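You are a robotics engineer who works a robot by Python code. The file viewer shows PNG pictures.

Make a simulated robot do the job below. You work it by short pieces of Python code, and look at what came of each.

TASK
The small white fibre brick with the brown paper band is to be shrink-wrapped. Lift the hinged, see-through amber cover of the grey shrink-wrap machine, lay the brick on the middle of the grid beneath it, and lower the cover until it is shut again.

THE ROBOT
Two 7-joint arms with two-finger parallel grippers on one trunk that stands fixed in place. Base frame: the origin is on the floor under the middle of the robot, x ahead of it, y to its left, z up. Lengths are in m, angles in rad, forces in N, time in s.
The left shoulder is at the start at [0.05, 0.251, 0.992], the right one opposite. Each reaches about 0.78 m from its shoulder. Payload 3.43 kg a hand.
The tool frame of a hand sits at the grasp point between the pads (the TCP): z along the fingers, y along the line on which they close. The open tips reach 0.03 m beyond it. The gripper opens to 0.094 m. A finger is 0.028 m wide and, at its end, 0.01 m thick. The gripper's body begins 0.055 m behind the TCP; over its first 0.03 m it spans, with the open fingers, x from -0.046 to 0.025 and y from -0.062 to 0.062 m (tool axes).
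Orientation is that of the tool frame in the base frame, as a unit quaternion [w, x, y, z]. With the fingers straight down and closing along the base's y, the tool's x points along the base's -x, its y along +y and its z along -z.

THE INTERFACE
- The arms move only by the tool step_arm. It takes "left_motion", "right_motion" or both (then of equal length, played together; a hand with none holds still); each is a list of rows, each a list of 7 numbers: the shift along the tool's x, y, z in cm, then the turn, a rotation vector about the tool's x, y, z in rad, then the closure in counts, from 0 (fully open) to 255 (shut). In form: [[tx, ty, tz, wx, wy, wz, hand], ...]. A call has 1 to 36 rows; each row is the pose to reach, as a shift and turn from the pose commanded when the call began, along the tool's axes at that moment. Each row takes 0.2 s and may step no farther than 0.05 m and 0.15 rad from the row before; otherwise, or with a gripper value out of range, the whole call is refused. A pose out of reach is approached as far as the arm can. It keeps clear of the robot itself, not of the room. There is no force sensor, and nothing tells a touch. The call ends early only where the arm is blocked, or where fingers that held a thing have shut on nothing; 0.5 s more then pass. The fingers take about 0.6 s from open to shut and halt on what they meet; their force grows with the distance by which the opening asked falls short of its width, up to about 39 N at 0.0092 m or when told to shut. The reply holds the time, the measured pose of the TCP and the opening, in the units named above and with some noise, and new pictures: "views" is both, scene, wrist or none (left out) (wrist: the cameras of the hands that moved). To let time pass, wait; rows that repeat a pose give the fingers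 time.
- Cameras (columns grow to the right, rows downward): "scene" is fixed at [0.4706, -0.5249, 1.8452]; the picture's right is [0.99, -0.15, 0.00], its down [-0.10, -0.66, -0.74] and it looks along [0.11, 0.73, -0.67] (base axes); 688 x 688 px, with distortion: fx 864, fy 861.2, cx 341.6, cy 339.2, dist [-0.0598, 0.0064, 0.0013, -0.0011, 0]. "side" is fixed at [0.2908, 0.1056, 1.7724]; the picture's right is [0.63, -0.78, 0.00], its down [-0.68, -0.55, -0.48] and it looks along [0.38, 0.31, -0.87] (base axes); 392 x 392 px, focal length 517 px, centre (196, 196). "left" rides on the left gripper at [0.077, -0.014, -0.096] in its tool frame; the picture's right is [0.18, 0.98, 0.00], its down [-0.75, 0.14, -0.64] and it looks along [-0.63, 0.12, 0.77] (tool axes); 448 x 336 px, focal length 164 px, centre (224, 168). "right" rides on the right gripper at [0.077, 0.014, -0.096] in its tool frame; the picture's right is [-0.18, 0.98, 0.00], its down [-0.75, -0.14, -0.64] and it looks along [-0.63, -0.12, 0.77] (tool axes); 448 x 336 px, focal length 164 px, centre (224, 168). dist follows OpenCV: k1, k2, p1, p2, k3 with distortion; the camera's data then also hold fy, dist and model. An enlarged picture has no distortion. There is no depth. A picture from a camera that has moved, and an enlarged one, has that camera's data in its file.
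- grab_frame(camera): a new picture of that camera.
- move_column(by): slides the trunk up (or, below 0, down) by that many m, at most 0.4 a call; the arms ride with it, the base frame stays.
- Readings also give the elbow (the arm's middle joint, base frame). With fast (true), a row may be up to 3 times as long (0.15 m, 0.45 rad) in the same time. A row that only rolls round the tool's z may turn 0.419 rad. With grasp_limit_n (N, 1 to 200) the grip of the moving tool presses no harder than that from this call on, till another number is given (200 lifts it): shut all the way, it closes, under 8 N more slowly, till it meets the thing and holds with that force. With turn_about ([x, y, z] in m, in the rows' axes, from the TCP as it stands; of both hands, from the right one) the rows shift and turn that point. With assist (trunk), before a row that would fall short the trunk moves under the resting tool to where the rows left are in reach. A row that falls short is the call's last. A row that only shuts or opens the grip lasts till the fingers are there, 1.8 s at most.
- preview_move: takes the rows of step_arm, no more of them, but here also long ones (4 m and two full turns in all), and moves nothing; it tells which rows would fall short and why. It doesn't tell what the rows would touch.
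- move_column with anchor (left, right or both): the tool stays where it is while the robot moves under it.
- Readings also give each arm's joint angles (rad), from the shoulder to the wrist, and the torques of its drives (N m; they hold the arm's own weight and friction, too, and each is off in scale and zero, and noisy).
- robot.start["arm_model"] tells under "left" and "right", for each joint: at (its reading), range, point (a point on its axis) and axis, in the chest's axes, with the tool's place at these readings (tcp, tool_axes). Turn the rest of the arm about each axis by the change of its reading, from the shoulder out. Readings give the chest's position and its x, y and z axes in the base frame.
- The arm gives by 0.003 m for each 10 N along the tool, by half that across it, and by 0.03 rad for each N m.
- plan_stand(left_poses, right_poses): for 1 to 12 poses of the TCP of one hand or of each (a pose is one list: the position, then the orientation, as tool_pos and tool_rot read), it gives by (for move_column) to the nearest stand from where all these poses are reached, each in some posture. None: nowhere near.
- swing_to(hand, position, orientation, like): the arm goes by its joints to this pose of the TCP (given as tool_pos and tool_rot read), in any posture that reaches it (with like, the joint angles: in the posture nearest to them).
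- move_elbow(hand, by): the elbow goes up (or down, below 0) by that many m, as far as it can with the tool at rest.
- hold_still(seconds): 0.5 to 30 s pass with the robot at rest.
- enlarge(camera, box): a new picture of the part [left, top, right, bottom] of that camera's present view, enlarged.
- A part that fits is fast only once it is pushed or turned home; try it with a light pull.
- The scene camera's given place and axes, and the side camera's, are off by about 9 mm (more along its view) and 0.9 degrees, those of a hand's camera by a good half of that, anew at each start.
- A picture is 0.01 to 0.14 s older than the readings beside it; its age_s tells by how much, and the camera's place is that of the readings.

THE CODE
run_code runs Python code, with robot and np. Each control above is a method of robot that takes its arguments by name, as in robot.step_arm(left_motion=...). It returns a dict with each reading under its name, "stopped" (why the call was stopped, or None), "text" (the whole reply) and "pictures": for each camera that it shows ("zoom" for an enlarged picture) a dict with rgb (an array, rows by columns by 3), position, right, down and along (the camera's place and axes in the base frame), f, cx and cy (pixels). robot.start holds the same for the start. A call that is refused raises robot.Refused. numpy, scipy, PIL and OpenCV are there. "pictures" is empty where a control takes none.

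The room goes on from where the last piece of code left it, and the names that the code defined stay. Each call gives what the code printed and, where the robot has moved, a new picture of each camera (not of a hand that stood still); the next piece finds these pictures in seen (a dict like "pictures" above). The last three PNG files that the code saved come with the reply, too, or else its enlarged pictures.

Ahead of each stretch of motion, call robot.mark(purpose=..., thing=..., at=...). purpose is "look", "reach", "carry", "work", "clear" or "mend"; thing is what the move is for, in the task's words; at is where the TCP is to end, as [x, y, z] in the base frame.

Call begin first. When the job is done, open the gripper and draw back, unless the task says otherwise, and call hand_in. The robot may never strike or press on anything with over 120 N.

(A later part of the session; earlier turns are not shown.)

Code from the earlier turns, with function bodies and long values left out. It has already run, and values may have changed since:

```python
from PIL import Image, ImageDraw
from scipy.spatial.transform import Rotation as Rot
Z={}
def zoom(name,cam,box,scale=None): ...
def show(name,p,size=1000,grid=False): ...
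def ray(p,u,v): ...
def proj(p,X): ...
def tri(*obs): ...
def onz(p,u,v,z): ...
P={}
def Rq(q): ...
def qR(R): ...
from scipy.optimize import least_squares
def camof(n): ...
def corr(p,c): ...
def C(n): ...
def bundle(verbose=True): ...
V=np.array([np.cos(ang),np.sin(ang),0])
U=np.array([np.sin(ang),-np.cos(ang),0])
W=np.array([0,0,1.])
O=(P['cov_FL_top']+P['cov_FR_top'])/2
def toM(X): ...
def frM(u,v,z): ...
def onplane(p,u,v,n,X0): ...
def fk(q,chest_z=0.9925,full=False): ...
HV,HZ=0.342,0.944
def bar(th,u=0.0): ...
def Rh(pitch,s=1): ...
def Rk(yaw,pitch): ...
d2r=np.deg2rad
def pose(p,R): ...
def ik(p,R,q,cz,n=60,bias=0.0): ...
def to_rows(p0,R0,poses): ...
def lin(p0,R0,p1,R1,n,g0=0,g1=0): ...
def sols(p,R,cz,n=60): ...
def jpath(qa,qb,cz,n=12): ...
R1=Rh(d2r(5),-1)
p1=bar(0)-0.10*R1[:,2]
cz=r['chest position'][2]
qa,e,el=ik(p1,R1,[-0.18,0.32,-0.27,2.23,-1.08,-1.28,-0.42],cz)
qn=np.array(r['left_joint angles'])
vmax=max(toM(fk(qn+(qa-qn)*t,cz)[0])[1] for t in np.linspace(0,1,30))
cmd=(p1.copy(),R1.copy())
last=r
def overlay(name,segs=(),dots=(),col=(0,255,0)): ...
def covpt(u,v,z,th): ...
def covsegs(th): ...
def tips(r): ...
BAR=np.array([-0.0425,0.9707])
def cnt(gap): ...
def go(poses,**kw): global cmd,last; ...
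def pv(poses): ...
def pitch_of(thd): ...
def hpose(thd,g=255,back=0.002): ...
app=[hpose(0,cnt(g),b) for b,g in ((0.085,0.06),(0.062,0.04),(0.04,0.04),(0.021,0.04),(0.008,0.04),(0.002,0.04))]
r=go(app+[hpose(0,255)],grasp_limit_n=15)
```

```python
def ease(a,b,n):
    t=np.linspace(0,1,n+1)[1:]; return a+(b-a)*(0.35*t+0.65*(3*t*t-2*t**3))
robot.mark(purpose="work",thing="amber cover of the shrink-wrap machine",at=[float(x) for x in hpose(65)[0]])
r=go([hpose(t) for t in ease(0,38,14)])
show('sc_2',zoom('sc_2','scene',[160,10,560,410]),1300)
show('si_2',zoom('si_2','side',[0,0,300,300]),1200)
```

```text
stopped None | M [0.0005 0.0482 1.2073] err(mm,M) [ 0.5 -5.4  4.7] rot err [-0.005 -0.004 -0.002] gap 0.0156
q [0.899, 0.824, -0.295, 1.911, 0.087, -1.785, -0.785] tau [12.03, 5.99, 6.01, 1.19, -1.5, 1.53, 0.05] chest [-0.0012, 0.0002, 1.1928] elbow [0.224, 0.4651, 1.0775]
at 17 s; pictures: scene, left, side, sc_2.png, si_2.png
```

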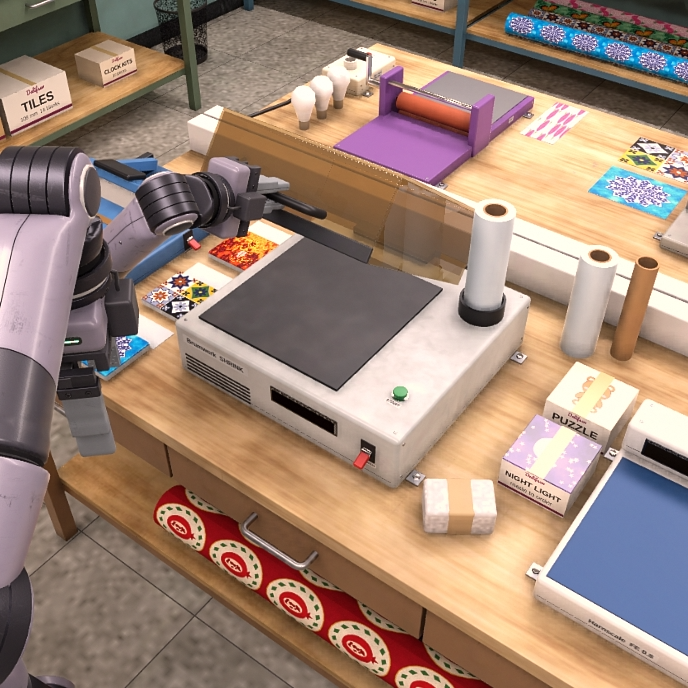

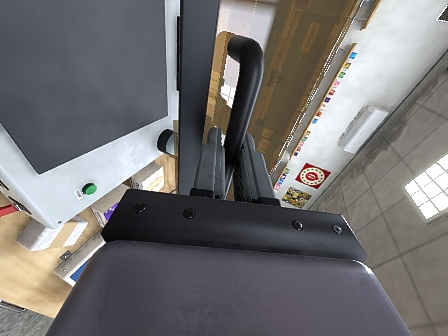

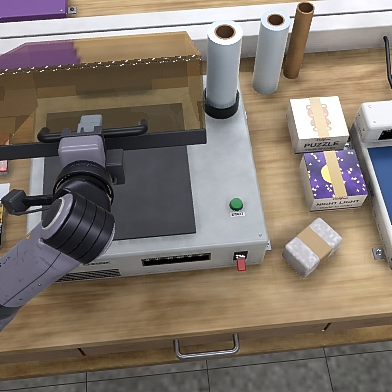

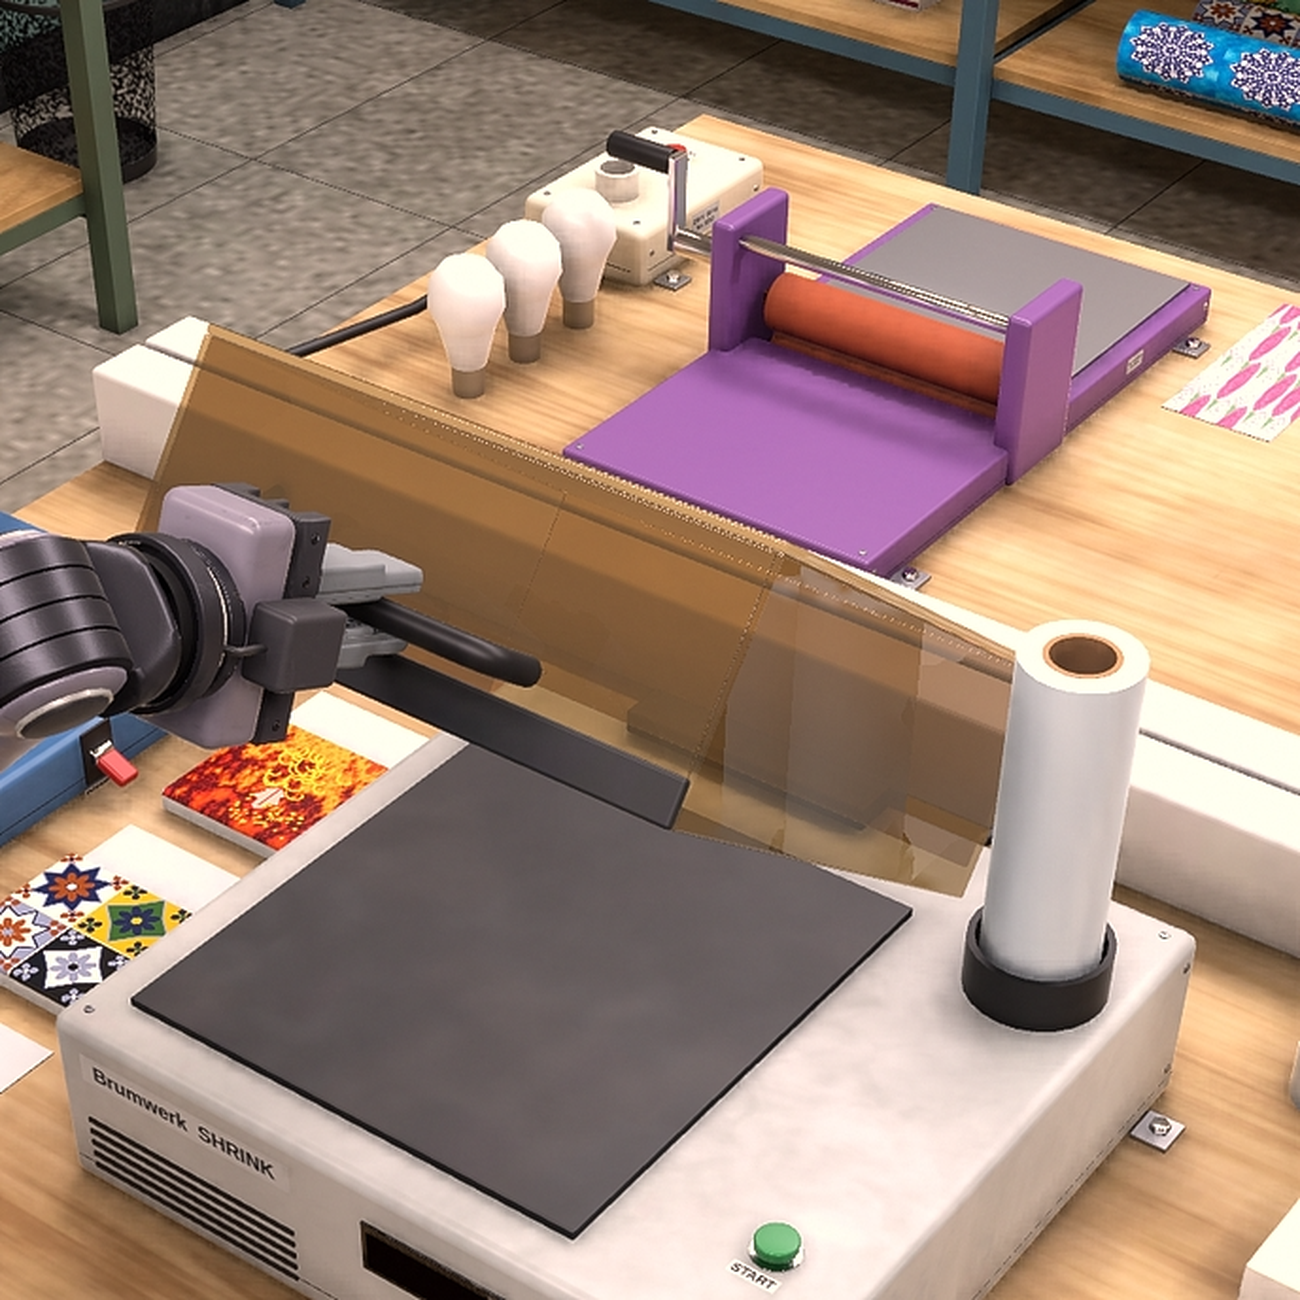

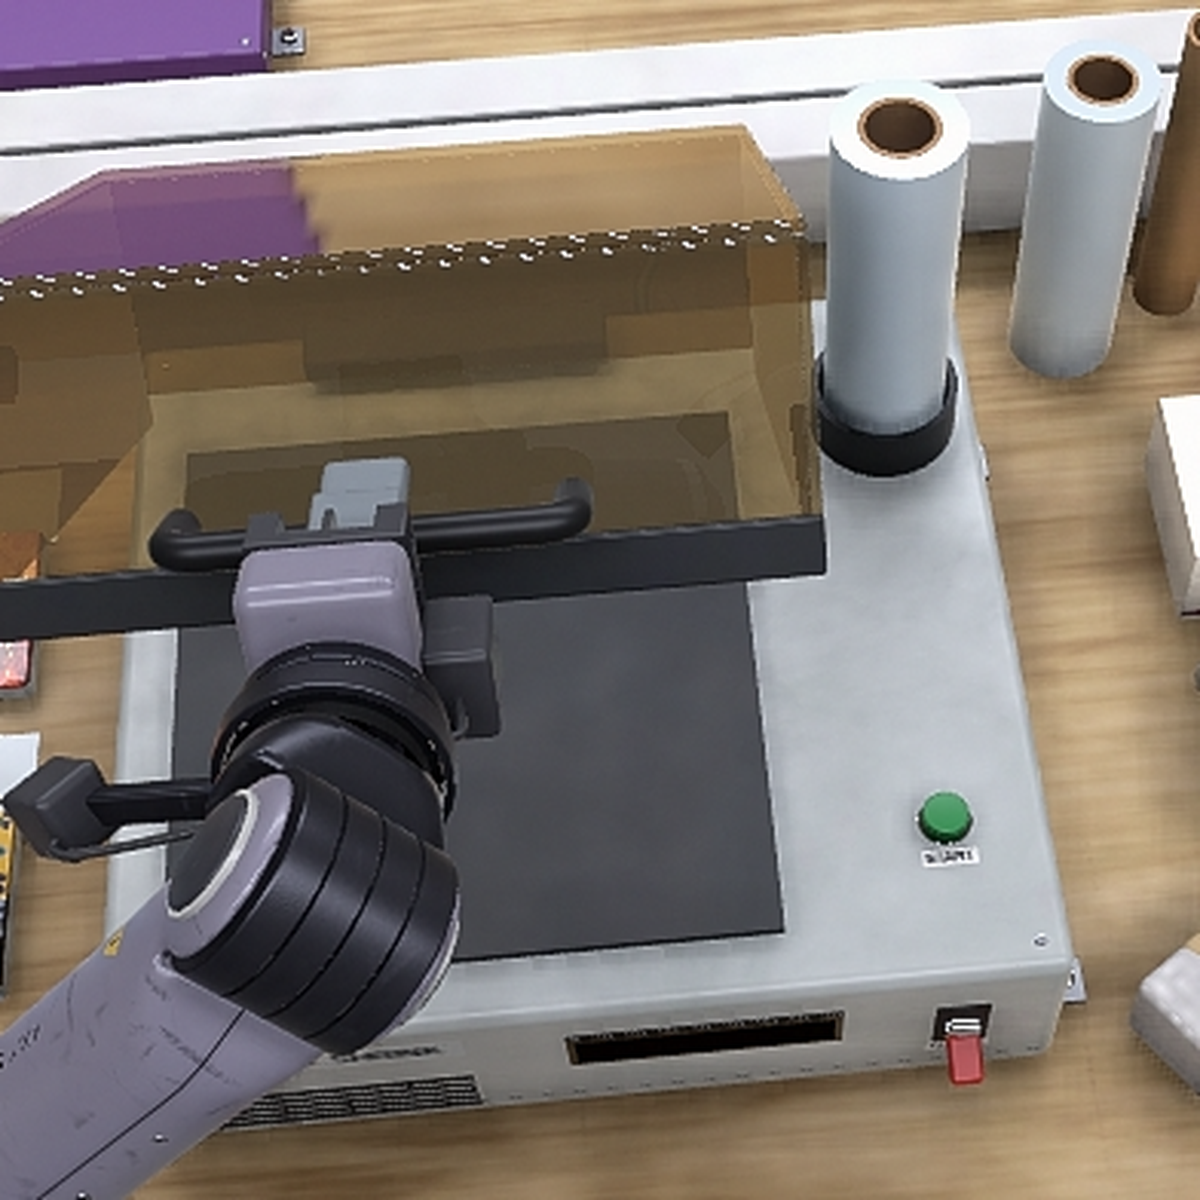

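```python
obs=[ (toM(P['cov_FL_top']),[('sc_2',209,323)]),
 (toM(P['cov_FR_top']),[('sc_2',786,546),('si_2',803,222)]),
 (toM(P['cov_BR_top']),[('si_2',746,124)]),
 (toM(P['cov_BL_top']),[('si_2',103,170)]),
 (toM(P['strip_R_top']),[('sc_2',690,780),('si_2',823,515)]),
 (toM(P['strip_R_bot']),[('sc_2',670,830),('si_2',826,574)]),
 (np.array([0.1587,0.3418,0.9307]),[('sc_2',964,897)]),
]
def rot_pt(m,hv,hz,th):
    dv,dz=m[1]-hv,m[2]-hz
    return frM(m[0],hv+dv*np.cos(th)+dz*np.sin(th),hz-dv*np.sin(th)+dz*np.cos(th))
def res(x):
    return np.concatenate([proj(C(a),rot_pt(m,*x))-[u,v] for m,l in obs for a,u,v in l])
s=least_squares(res,[HV,HZ,d2r(38)]);print(s.x,np.rad2deg(s.x[2]),np.round(s.fun,1))
hv,hz,th=s.x
b=rot_pt([0,*BAR],hv,hz,th);p=np.array(last['left_tool_pos']);R=Rq(last['left_tool_rot'])
print('bar',toM(b),'in tool',R.T@(b-p))
for k,l in {'grid_FR':[('sc_2',574,1233),('si_2',784,929)],'grid_BR':[('sc_2',912,909),('si_2',728,411)]}.items():
    X,e=tri(*[(C(a),u,v) for a,u,v in l]);print(k,toM(X),e)
print(toM(onz(C('sc_2'),132,999,0.935)))
def force(r):
    q=np.array(r['left_joint angles']);pp,RR,pt,ax=fk(q,r['chest position'][2],True)
    return np.cross(ax,pp-pt)@np.array([U,V,W]).T
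print(force(last))
```

```text
[0.3516 0.9468 0.6519] 37.35144900096384 [-2.8 11.3 -0.4 -2.2  1.  -0.6 -0.  -1.5 -1.6  0.6 -0.2 -3.1 -1.  -5.1
 -2.8  0.5 -0.7 -0.5 -2.3  0. ]
bar [0.     0.0529 1.2049] in tool [ 0.0006 -0.0004  0.0052]
grid_FR [0.1393 0.0188 0.9345] [0.0005375200454806525, 0.0005375200454806862]
grid_BR [0.139  0.3176 0.9334] [0.0001637281022432393, 0.000163728102243507]
[-0.139   0.0183  0.935 ]
[[-0.0105 -0.0105  0.4682]
 [-0.3774  0.1278  0.1404]
 [-0.2208  0.0704  0.2237]
 [ 0.1182 -0.2257  0.1957]
 [ 0.1317 -0.0525 -0.1198]
 [ 0.1339  0.0532  0.1239]
 [-0.     -0.     -0.0001]]
at 17 s; pictures: none, as the robot has not moved
```

```python
obs=obs[1:]
s=least_squares(res,[HV,HZ,d2r(38)]);print(s.x,np.rad2deg(s.x[2]),np.round(s.fun,1))
HV,HZ=s.x[:2];th1=np.rad2deg(s.x[2]);obs1=list(obs)
b=bar(s.x[2]);print(R.T@(b-p))
r=go([hpose(t,255,0.005) for t in ease(th1,60,10)])
show('sc_3',zoom('sc_3','scene',[200,0,560,360]),1300)
show('si_3',zoom('si_3','side',[0,0,300,300]),1200)
```

```text
[0.3507 0.9448 0.65  ] 37.24361055309486 [ 0.   0.2  0.9  1.3 -0.1 -1.4 -1.   0.6  0.5 -0.9 -1.2 -4.  -2.   2.7
 -1.   0.5 -1.5  0.5]
[ 0.0006 -0.0015  0.0062]
stopped None | M [-0.0006  0.1708  1.3044] err(mm,M) [-0.6 -1.1  4.1] rot err [ 0.006 -0.006  0.002] gap 0.0139
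q [1.395, 0.705, -0.4, 1.203, 0.082, -1.473, -1.058] tau [15.82, 2.9, 4.02, 4.02, -1.41, 1.93, 0.07] chest [-0.001, 0.0003, 1.1928] elbow [0.2832, 0.4401, 1.1691]
at 19 s; pictures: scene, left, side, sc_3.png, si_3.png
```

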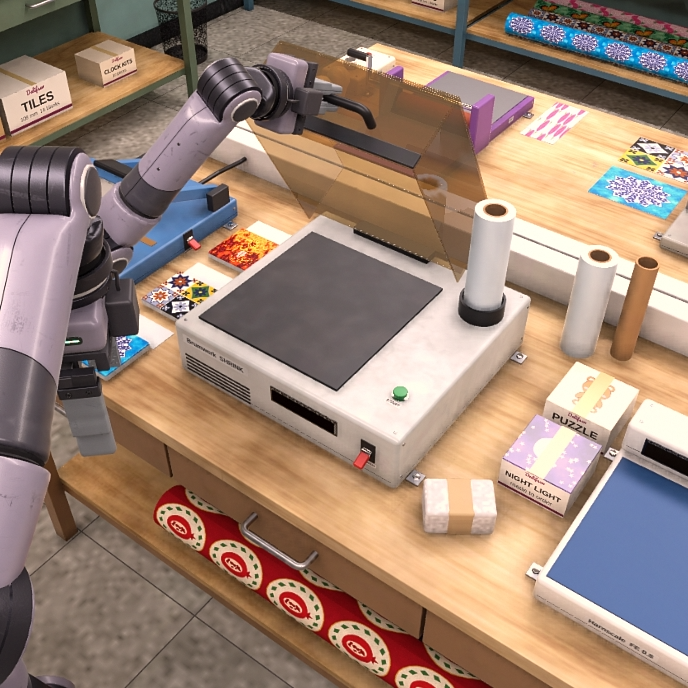

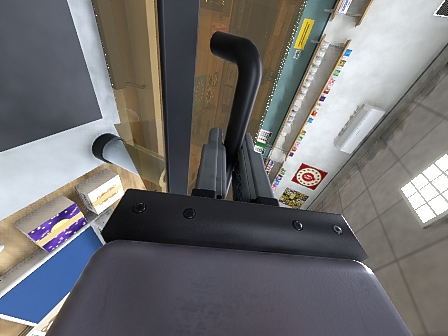

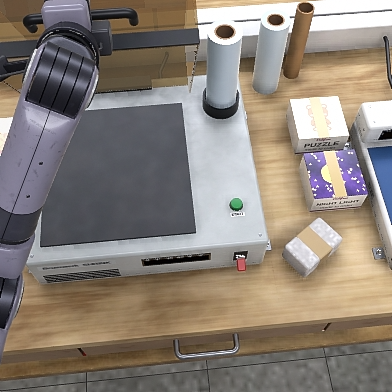

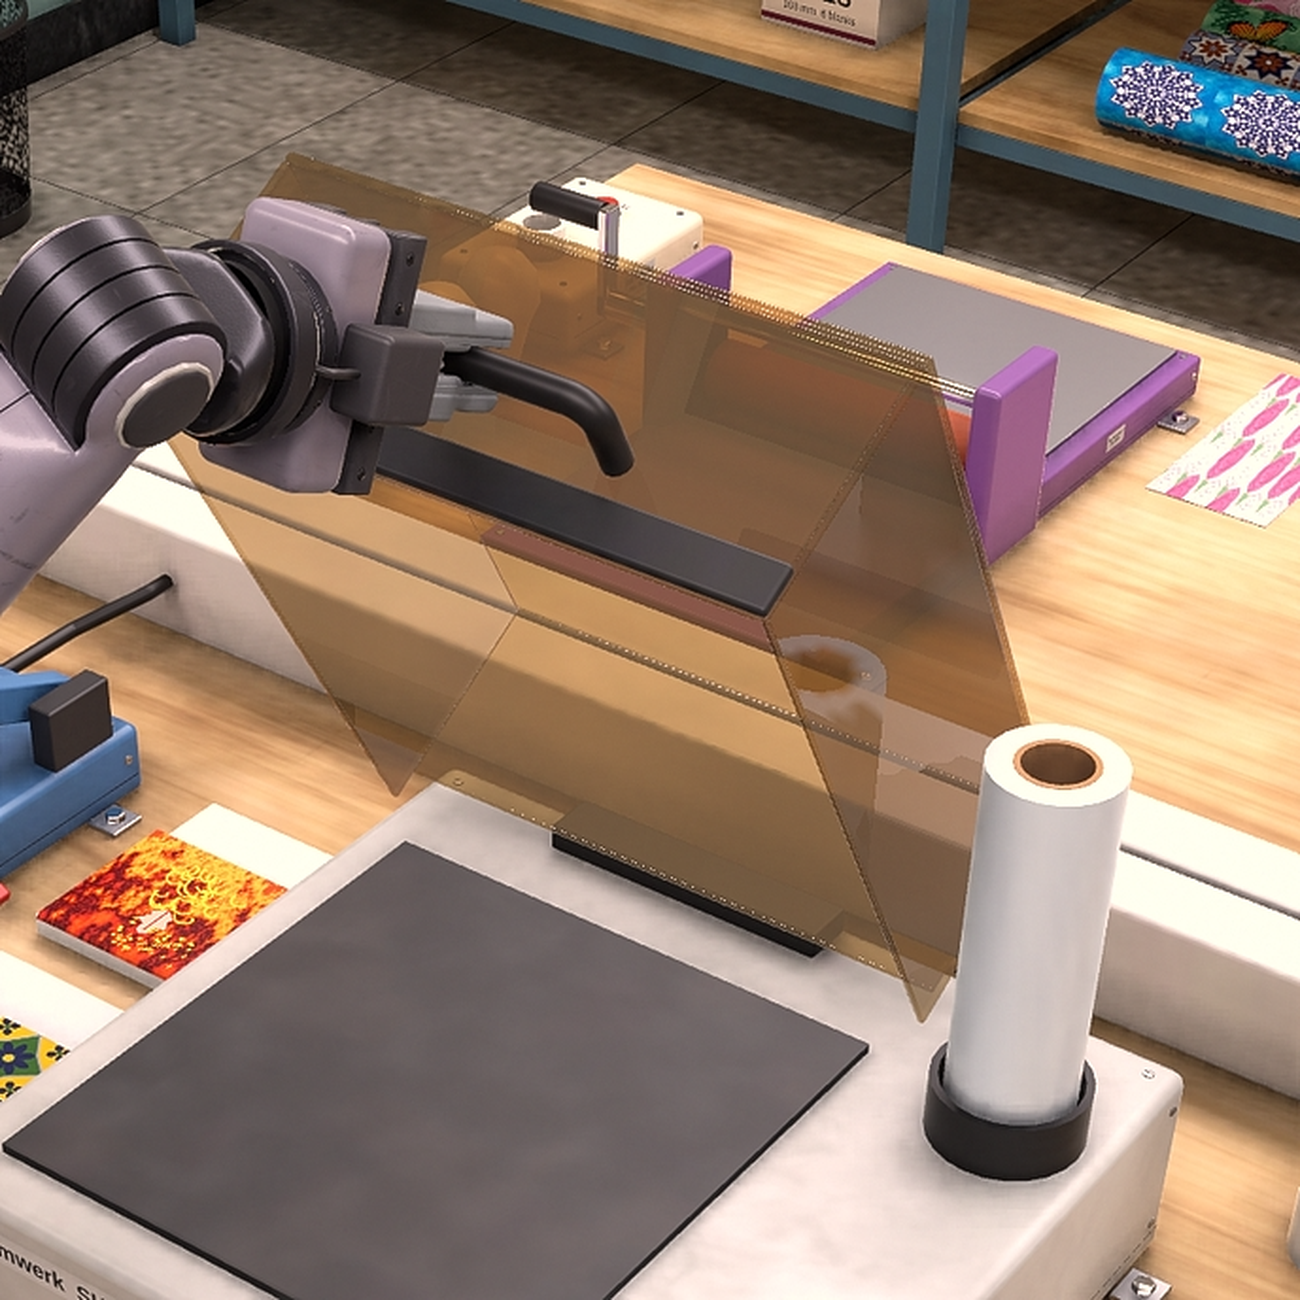

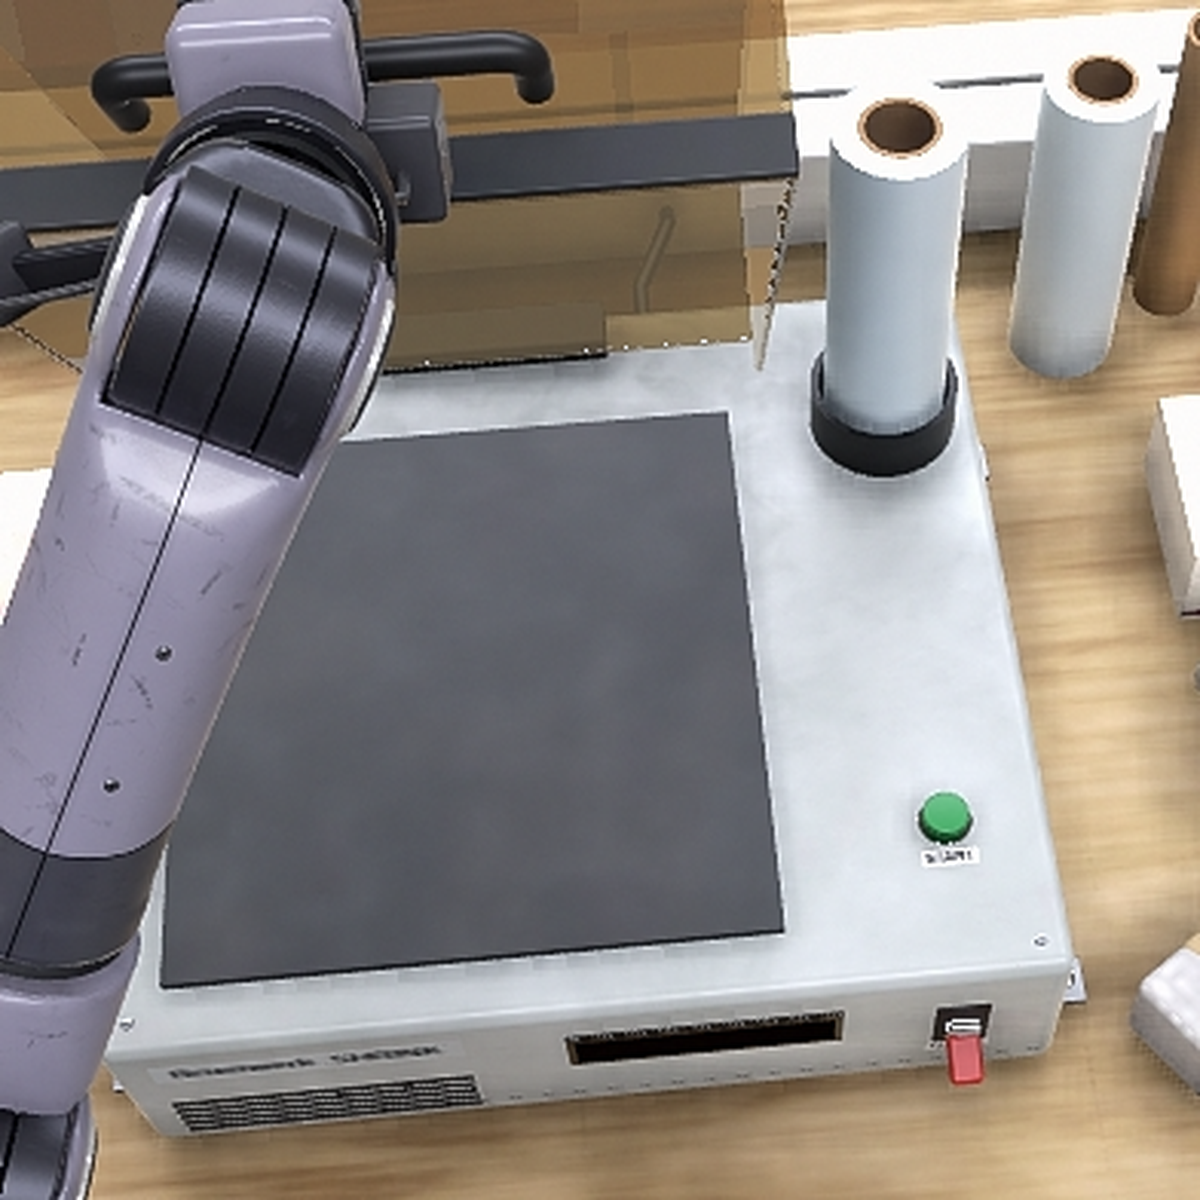

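```python
obs2=[(toM(P['cov_FR_top']),[('sc_3',932,358)]),
 (toM(P['strip_R_top']),[('sc_3',793,567),('si_3',793,113)]),
 (toM(P['strip_R_bot']),[('sc_3',766,614),('si_3',799,175)]),
 (np.array([0.1587,0.3418,0.9307]),[('sc_3',923,1026),('si_3',762,373)]),
 (np.array([-0.159,0.3418,0.9295]),[('sc_3',395,798)]),
 (toM(P['hR_root']),[('sc_3',618,460),('si_3',537,88)]),
 (toM(P['hL_root']),[('si_3',133,116)]),
]
def res2(x):
    return np.concatenate([proj(C(a),rot_pt(m,x[0],x[1],x[2+i]))-[u,v] for i,o in enumerate((obs1,obs2)) for m,l in o for a,u,v in l])
s=least_squares(res2,[HV,HZ,d2r(37),d2r(60)]);print(s.x,np.rad2deg(s.x[2:]),np.round(s.fun,1))
HV,HZ=s.x[:2];th2=s.x[3]
p=np.array(last['left_tool_pos']);R=Rq(last['left_tool_rot'])
print(toM(bar(th2)),R.T@(bar(th2)-p))
G=[]
for k,l in {'grid_FR':[('sc_2',574,1233),('si_2',784,929)],'grid_BR':[('sc_3',868,1046),('si_3',728,411)],'grid_FL':[('sc_3',2,1145),('si_3',161,986)],'grid_BL':[('sc_3',406,841),('si_2',187,453)]}.items():
    X,e=tri(*[(C(a),u,v) for a,u,v in l]);print(k,toM(X),e);G.append(X)
GC=np.mean(G,0);print(GC,toM(GC))
show('l3',zoom('l3','left',[110,10,350,210]),1100)
overlay('l3',covsegs(th2)[:3],tips(last)+[p])
```

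```text
[0.35   0.9459 0.6521 1.05  ] [37.3648 60.1601] [-0.2 -0.1  0.9  1.1 -0.   0.  -0.9  2.1  0.1 -1.2 -1.1 -3.8 -2.5  2.3
 -0.8  0.7 -2.4  1.6 -2.8  3.2  0.8  2.3 -0.3 -1.  -5.2  5.  -0.8  4.3
  0.1 -2.1  0.7 -2.4 -2.3 -0.3  2.8  0.2  0.  -8.6  0.1 -4.1]
[-0.      0.1762  1.2987] [-0.0006 -0.0031  0.0072]
grid_FR [0.1393 0.0188 0.9345] [0.0005375200454806525, 0.0005375200454806862]
grid_BR [0.1389 0.3178 0.9328] [0.0004344389068804576, 0.0004344389068806529]
grid_FL [-0.1389  0.0173  0.9356] [2.399786055659563e-05, 2.3997860556596673e-05]
grid_BL [-0.141   0.3191  0.9324] [0.00014061047945401728, 0.0001406104794541419]
[0.6025 0.561  0.9338] [-0.0004  0.1682  0.9338]
at 19 s; pictures: l3.png
```

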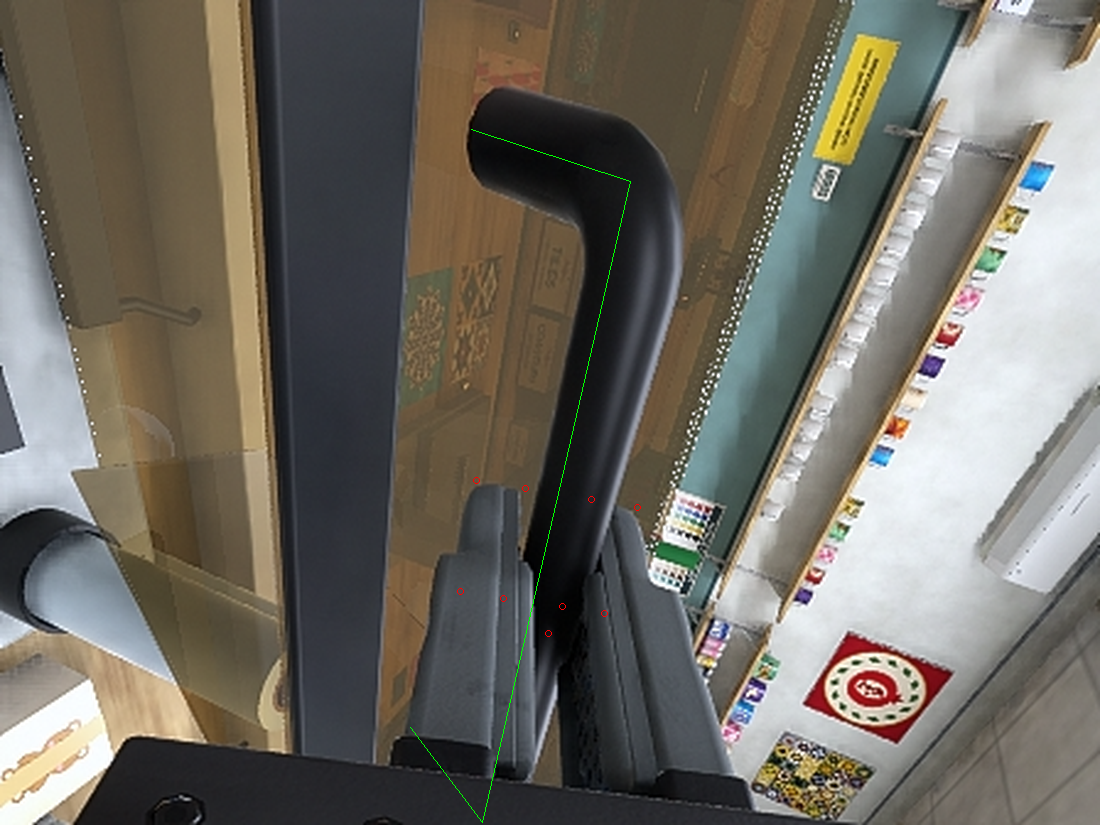

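```python
R60=cmd[1].copy(); p60=np.array(last['left_tool_pos']); p60=p60-U*toM(p60)[0]
robot.mark(purpose="clear",thing="handle of the amber cover",at=[float(x) for x in p60-0.08*R60[:,2]])
r=go([(p60,R60,cnt(0.04))])
import time
a=zoom('t1','scene',[330,70,450,190]); time.sleep(2.0); b=zoom('t2','scene',[330,70,450,190])
im=np.concatenate([a['rgb'],b['rgb']],1);Image.fromarray(im.astype(np.uint8)).save('cmp.png')
Z['sc_t']=a
print(proj(C('sc_t'),rot_pt(toM(P['strip_R_top']),HV,HZ,th2)),proj(C('sc_t'),rot_pt(toM(P['strip_R_bot']),HV,HZ,th2)))
```

```text
stopped None | M [-0.0003  0.1708  1.3044] err(mm,M) [-0.3  0.   0. ] rot err [ 0.002  0.001 -0.005] gap 0.0397
q [1.393, 0.703, -0.401, 1.204, 0.072, -1.471, -1.044] tau [13.42, 1.69, 3.33, 3.4, -0.57, 1.04, -0.03] chest [-0.001, 0.0006, 1.1928] elbow [0.2814, 0.4343, 1.1688]
[519.1728 491.0565] [466.7696 569.9362]
at 21 s; pictures: scene, left, side, cmp.png
```

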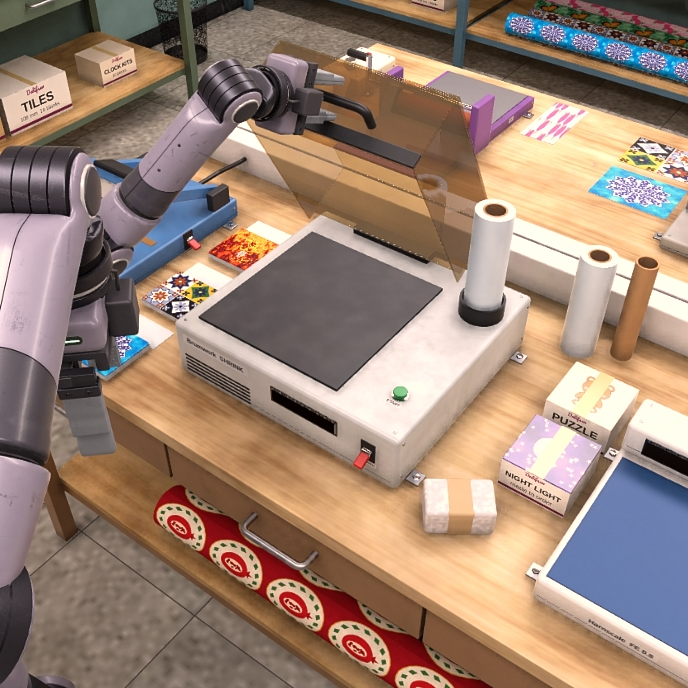

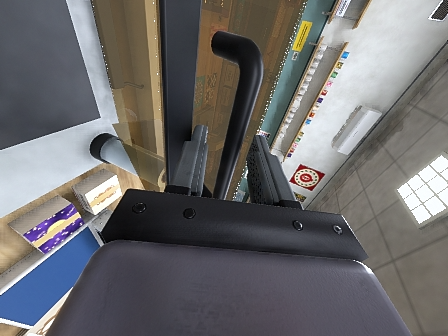

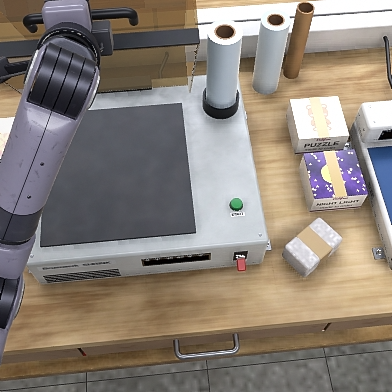

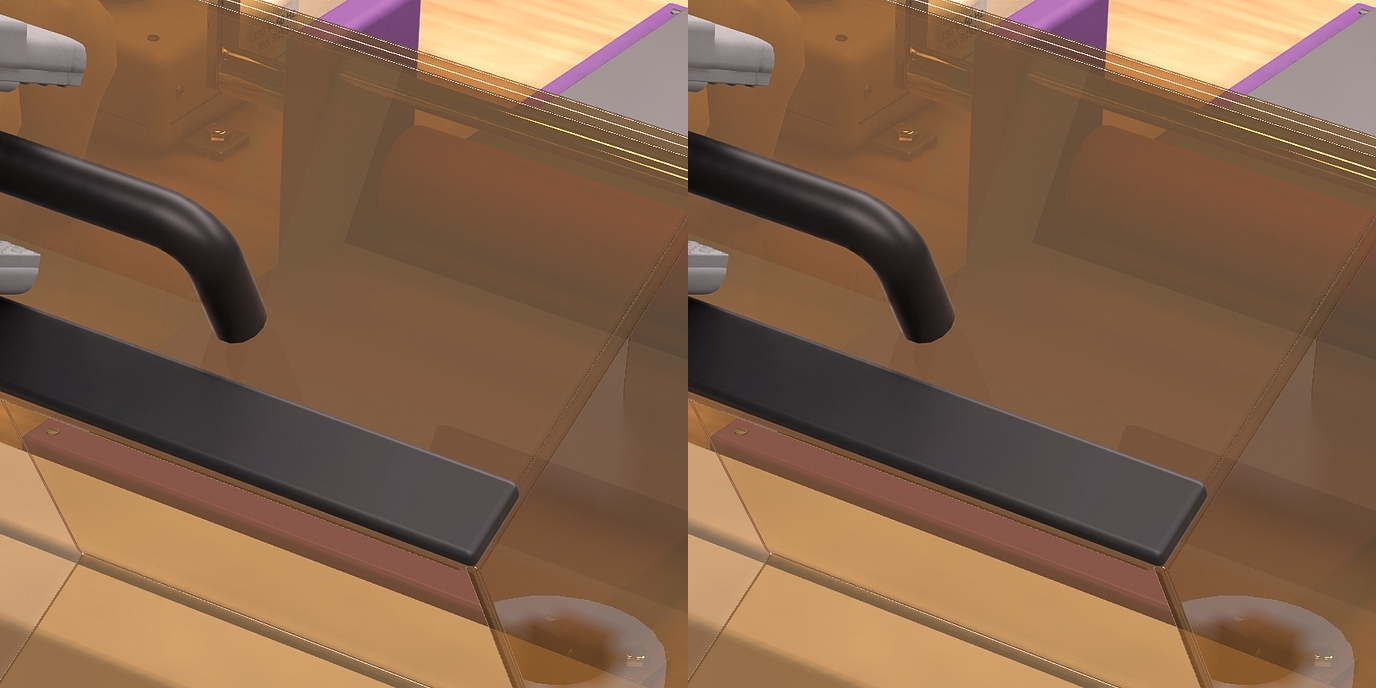

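```python
show('sc_g',zoom('sc_g','scene',[190,30,360,200]),1200)
show('sc_c',zoom('sc_c','scene',[335,385,515,565]),1200)
show('si_c',zoom('si_c','side',[215,180,355,320]),1200)
```

```text
at 21 s; pictures: sc_g.png, sc_c.png, si_c.png
```

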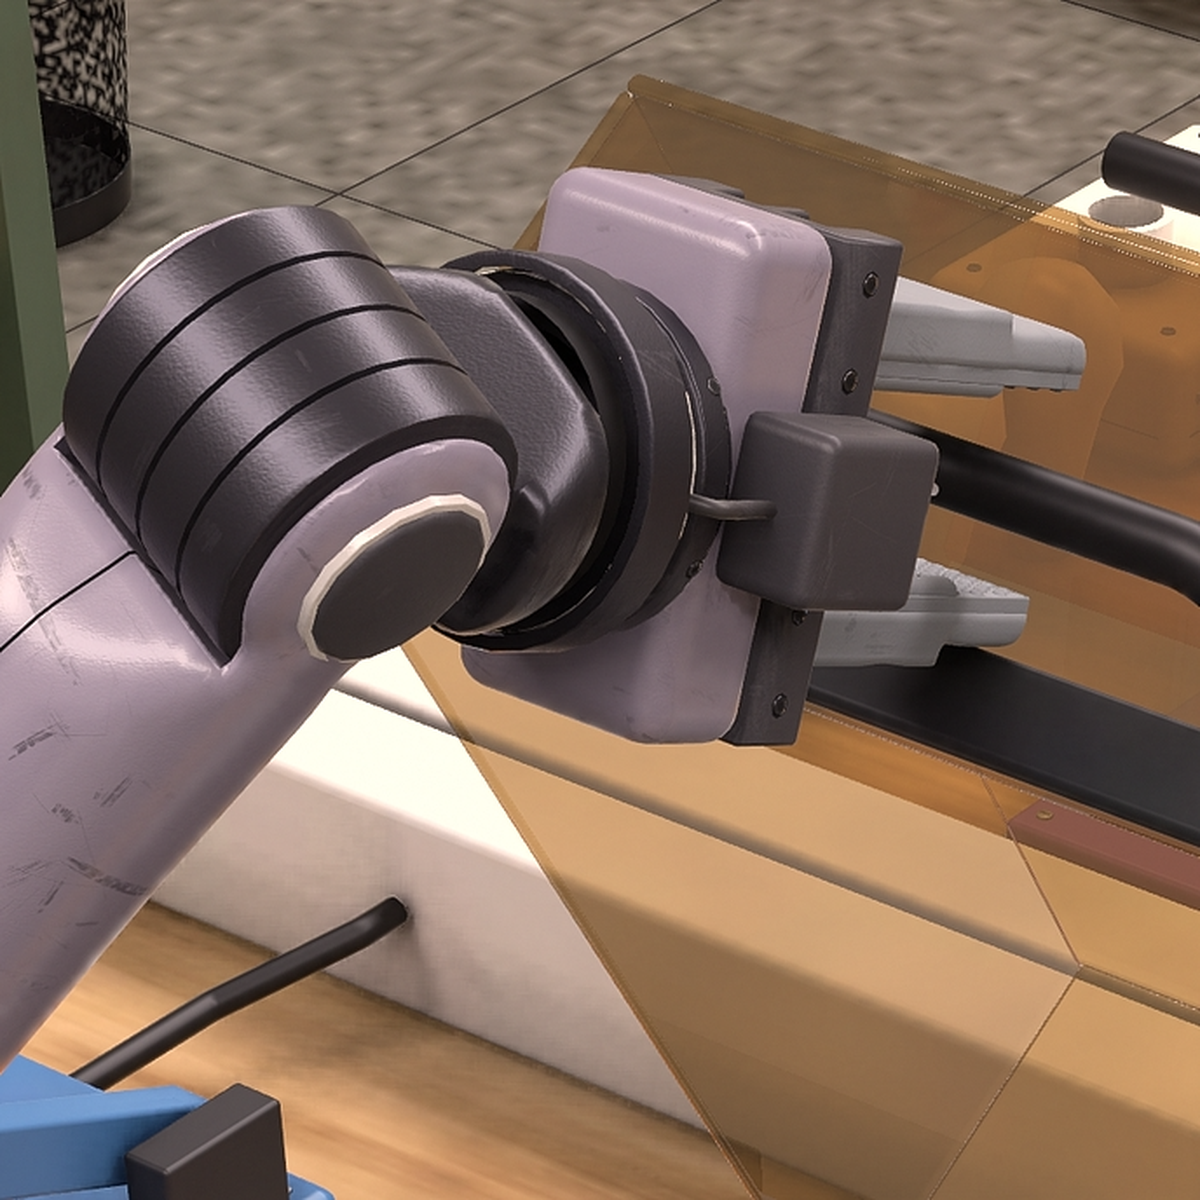

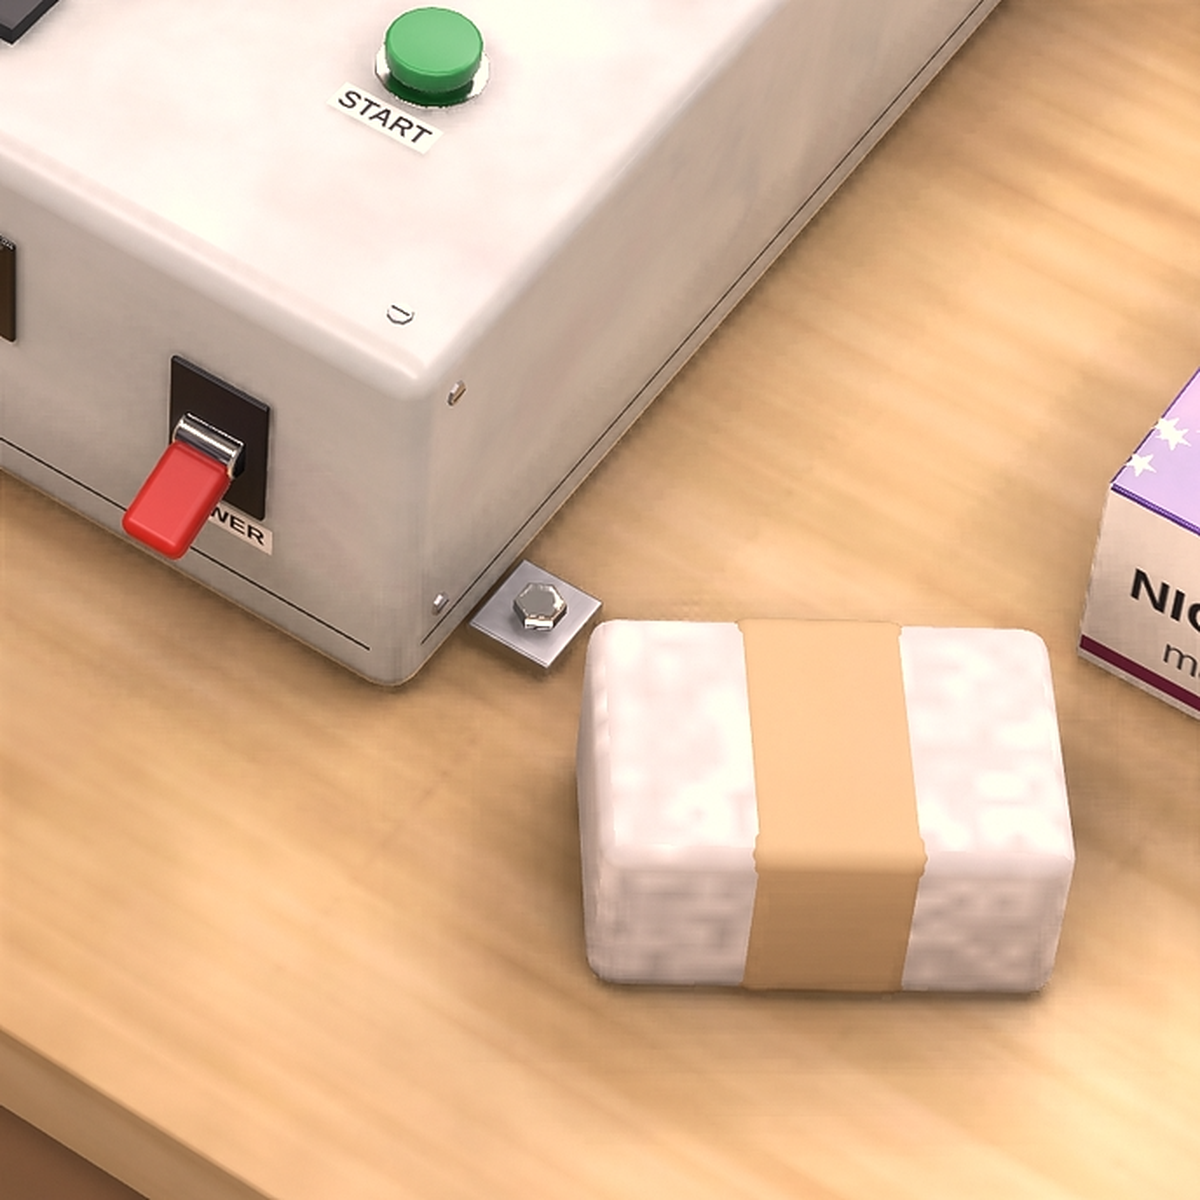

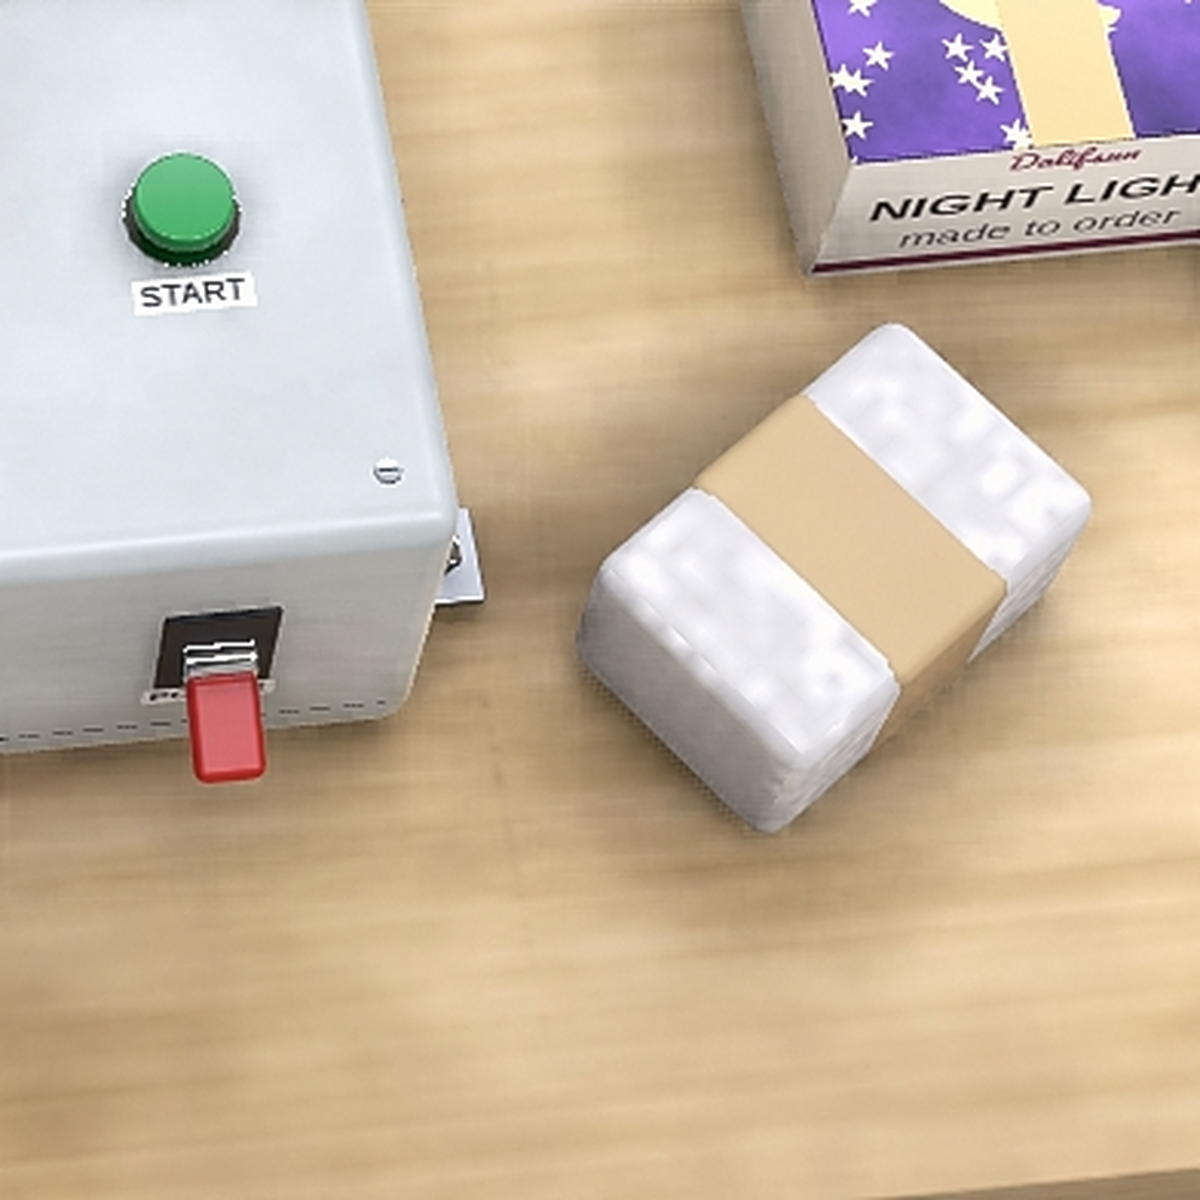

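```python
print('screw',toM(tri((C('sc_c'),400,313),(C('si_c'),388,470))[0]))
print('switch tip',toM(tri((C('sc_c'),150,540),(C('si_c'),231,776))[0]),'plate',toM(tri((C('sc_c'),269,406),(C('si_c'),283,607))[0]))
print('tab in',toM(onz(C('sc_c'),470,624,0.8235)))
def boxsegs(c,R,lo,hi):
    import itertools
    cs=[np.array(x) for x in itertools.product(*zip(lo,hi))]
    return [(c+R@a,c+R@b) for i,a in enumerate(cs) for b in cs[i+1:] if (a!=b).sum()==1]
GB=[((-0.023,-0.054,-0.069),(0.023,0.054,-0.055)),((-0.026,-0.056,-0.098),(0.026,0.056,-0.069)),((-0.046,-0.02,-0.097),(-0.025,0.02,-0.064)),((-0.039,-0.039,-0.135),(0.039,0.039,-0.098))]
p=np.array(last['left_tool_pos']);R=Rq(last['left_tool_rot'])
overlay('sc_g',sum([boxsegs(p,R,*b) for b in GB],[]),tips(last))
RM=np.array([U,V,W]).T
KY=d2r(-10.4);KC=np.array([0.7466,0.187,0.8215]);RK=Rot.from_euler('z',KY).as_matrix()
KL,KW,KH=0.098,0.064,0.048
sg=boxsegs(O,RM,(-0.17,-0.011,0.8215),(0.269,0.395,0.931))+boxsegs(KC,RK,(-KL/2,-KW/2,0),(KL/2,KW/2,KH))
overlay('sc_c',sg,col=(0,160,0));overlay('si_c',sg,col=(0,160,0))
```

```text
screw [0.2542 0.0034 0.9307]
switch tip [ 0.2195 -0.0386  0.8708] plate [ 0.2322 -0.0125  0.9   ]
tab in [0.2698 0.0168 0.8235]
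at 21 s; pictures: sc_g.png, sc_c.png, si_c.png
```

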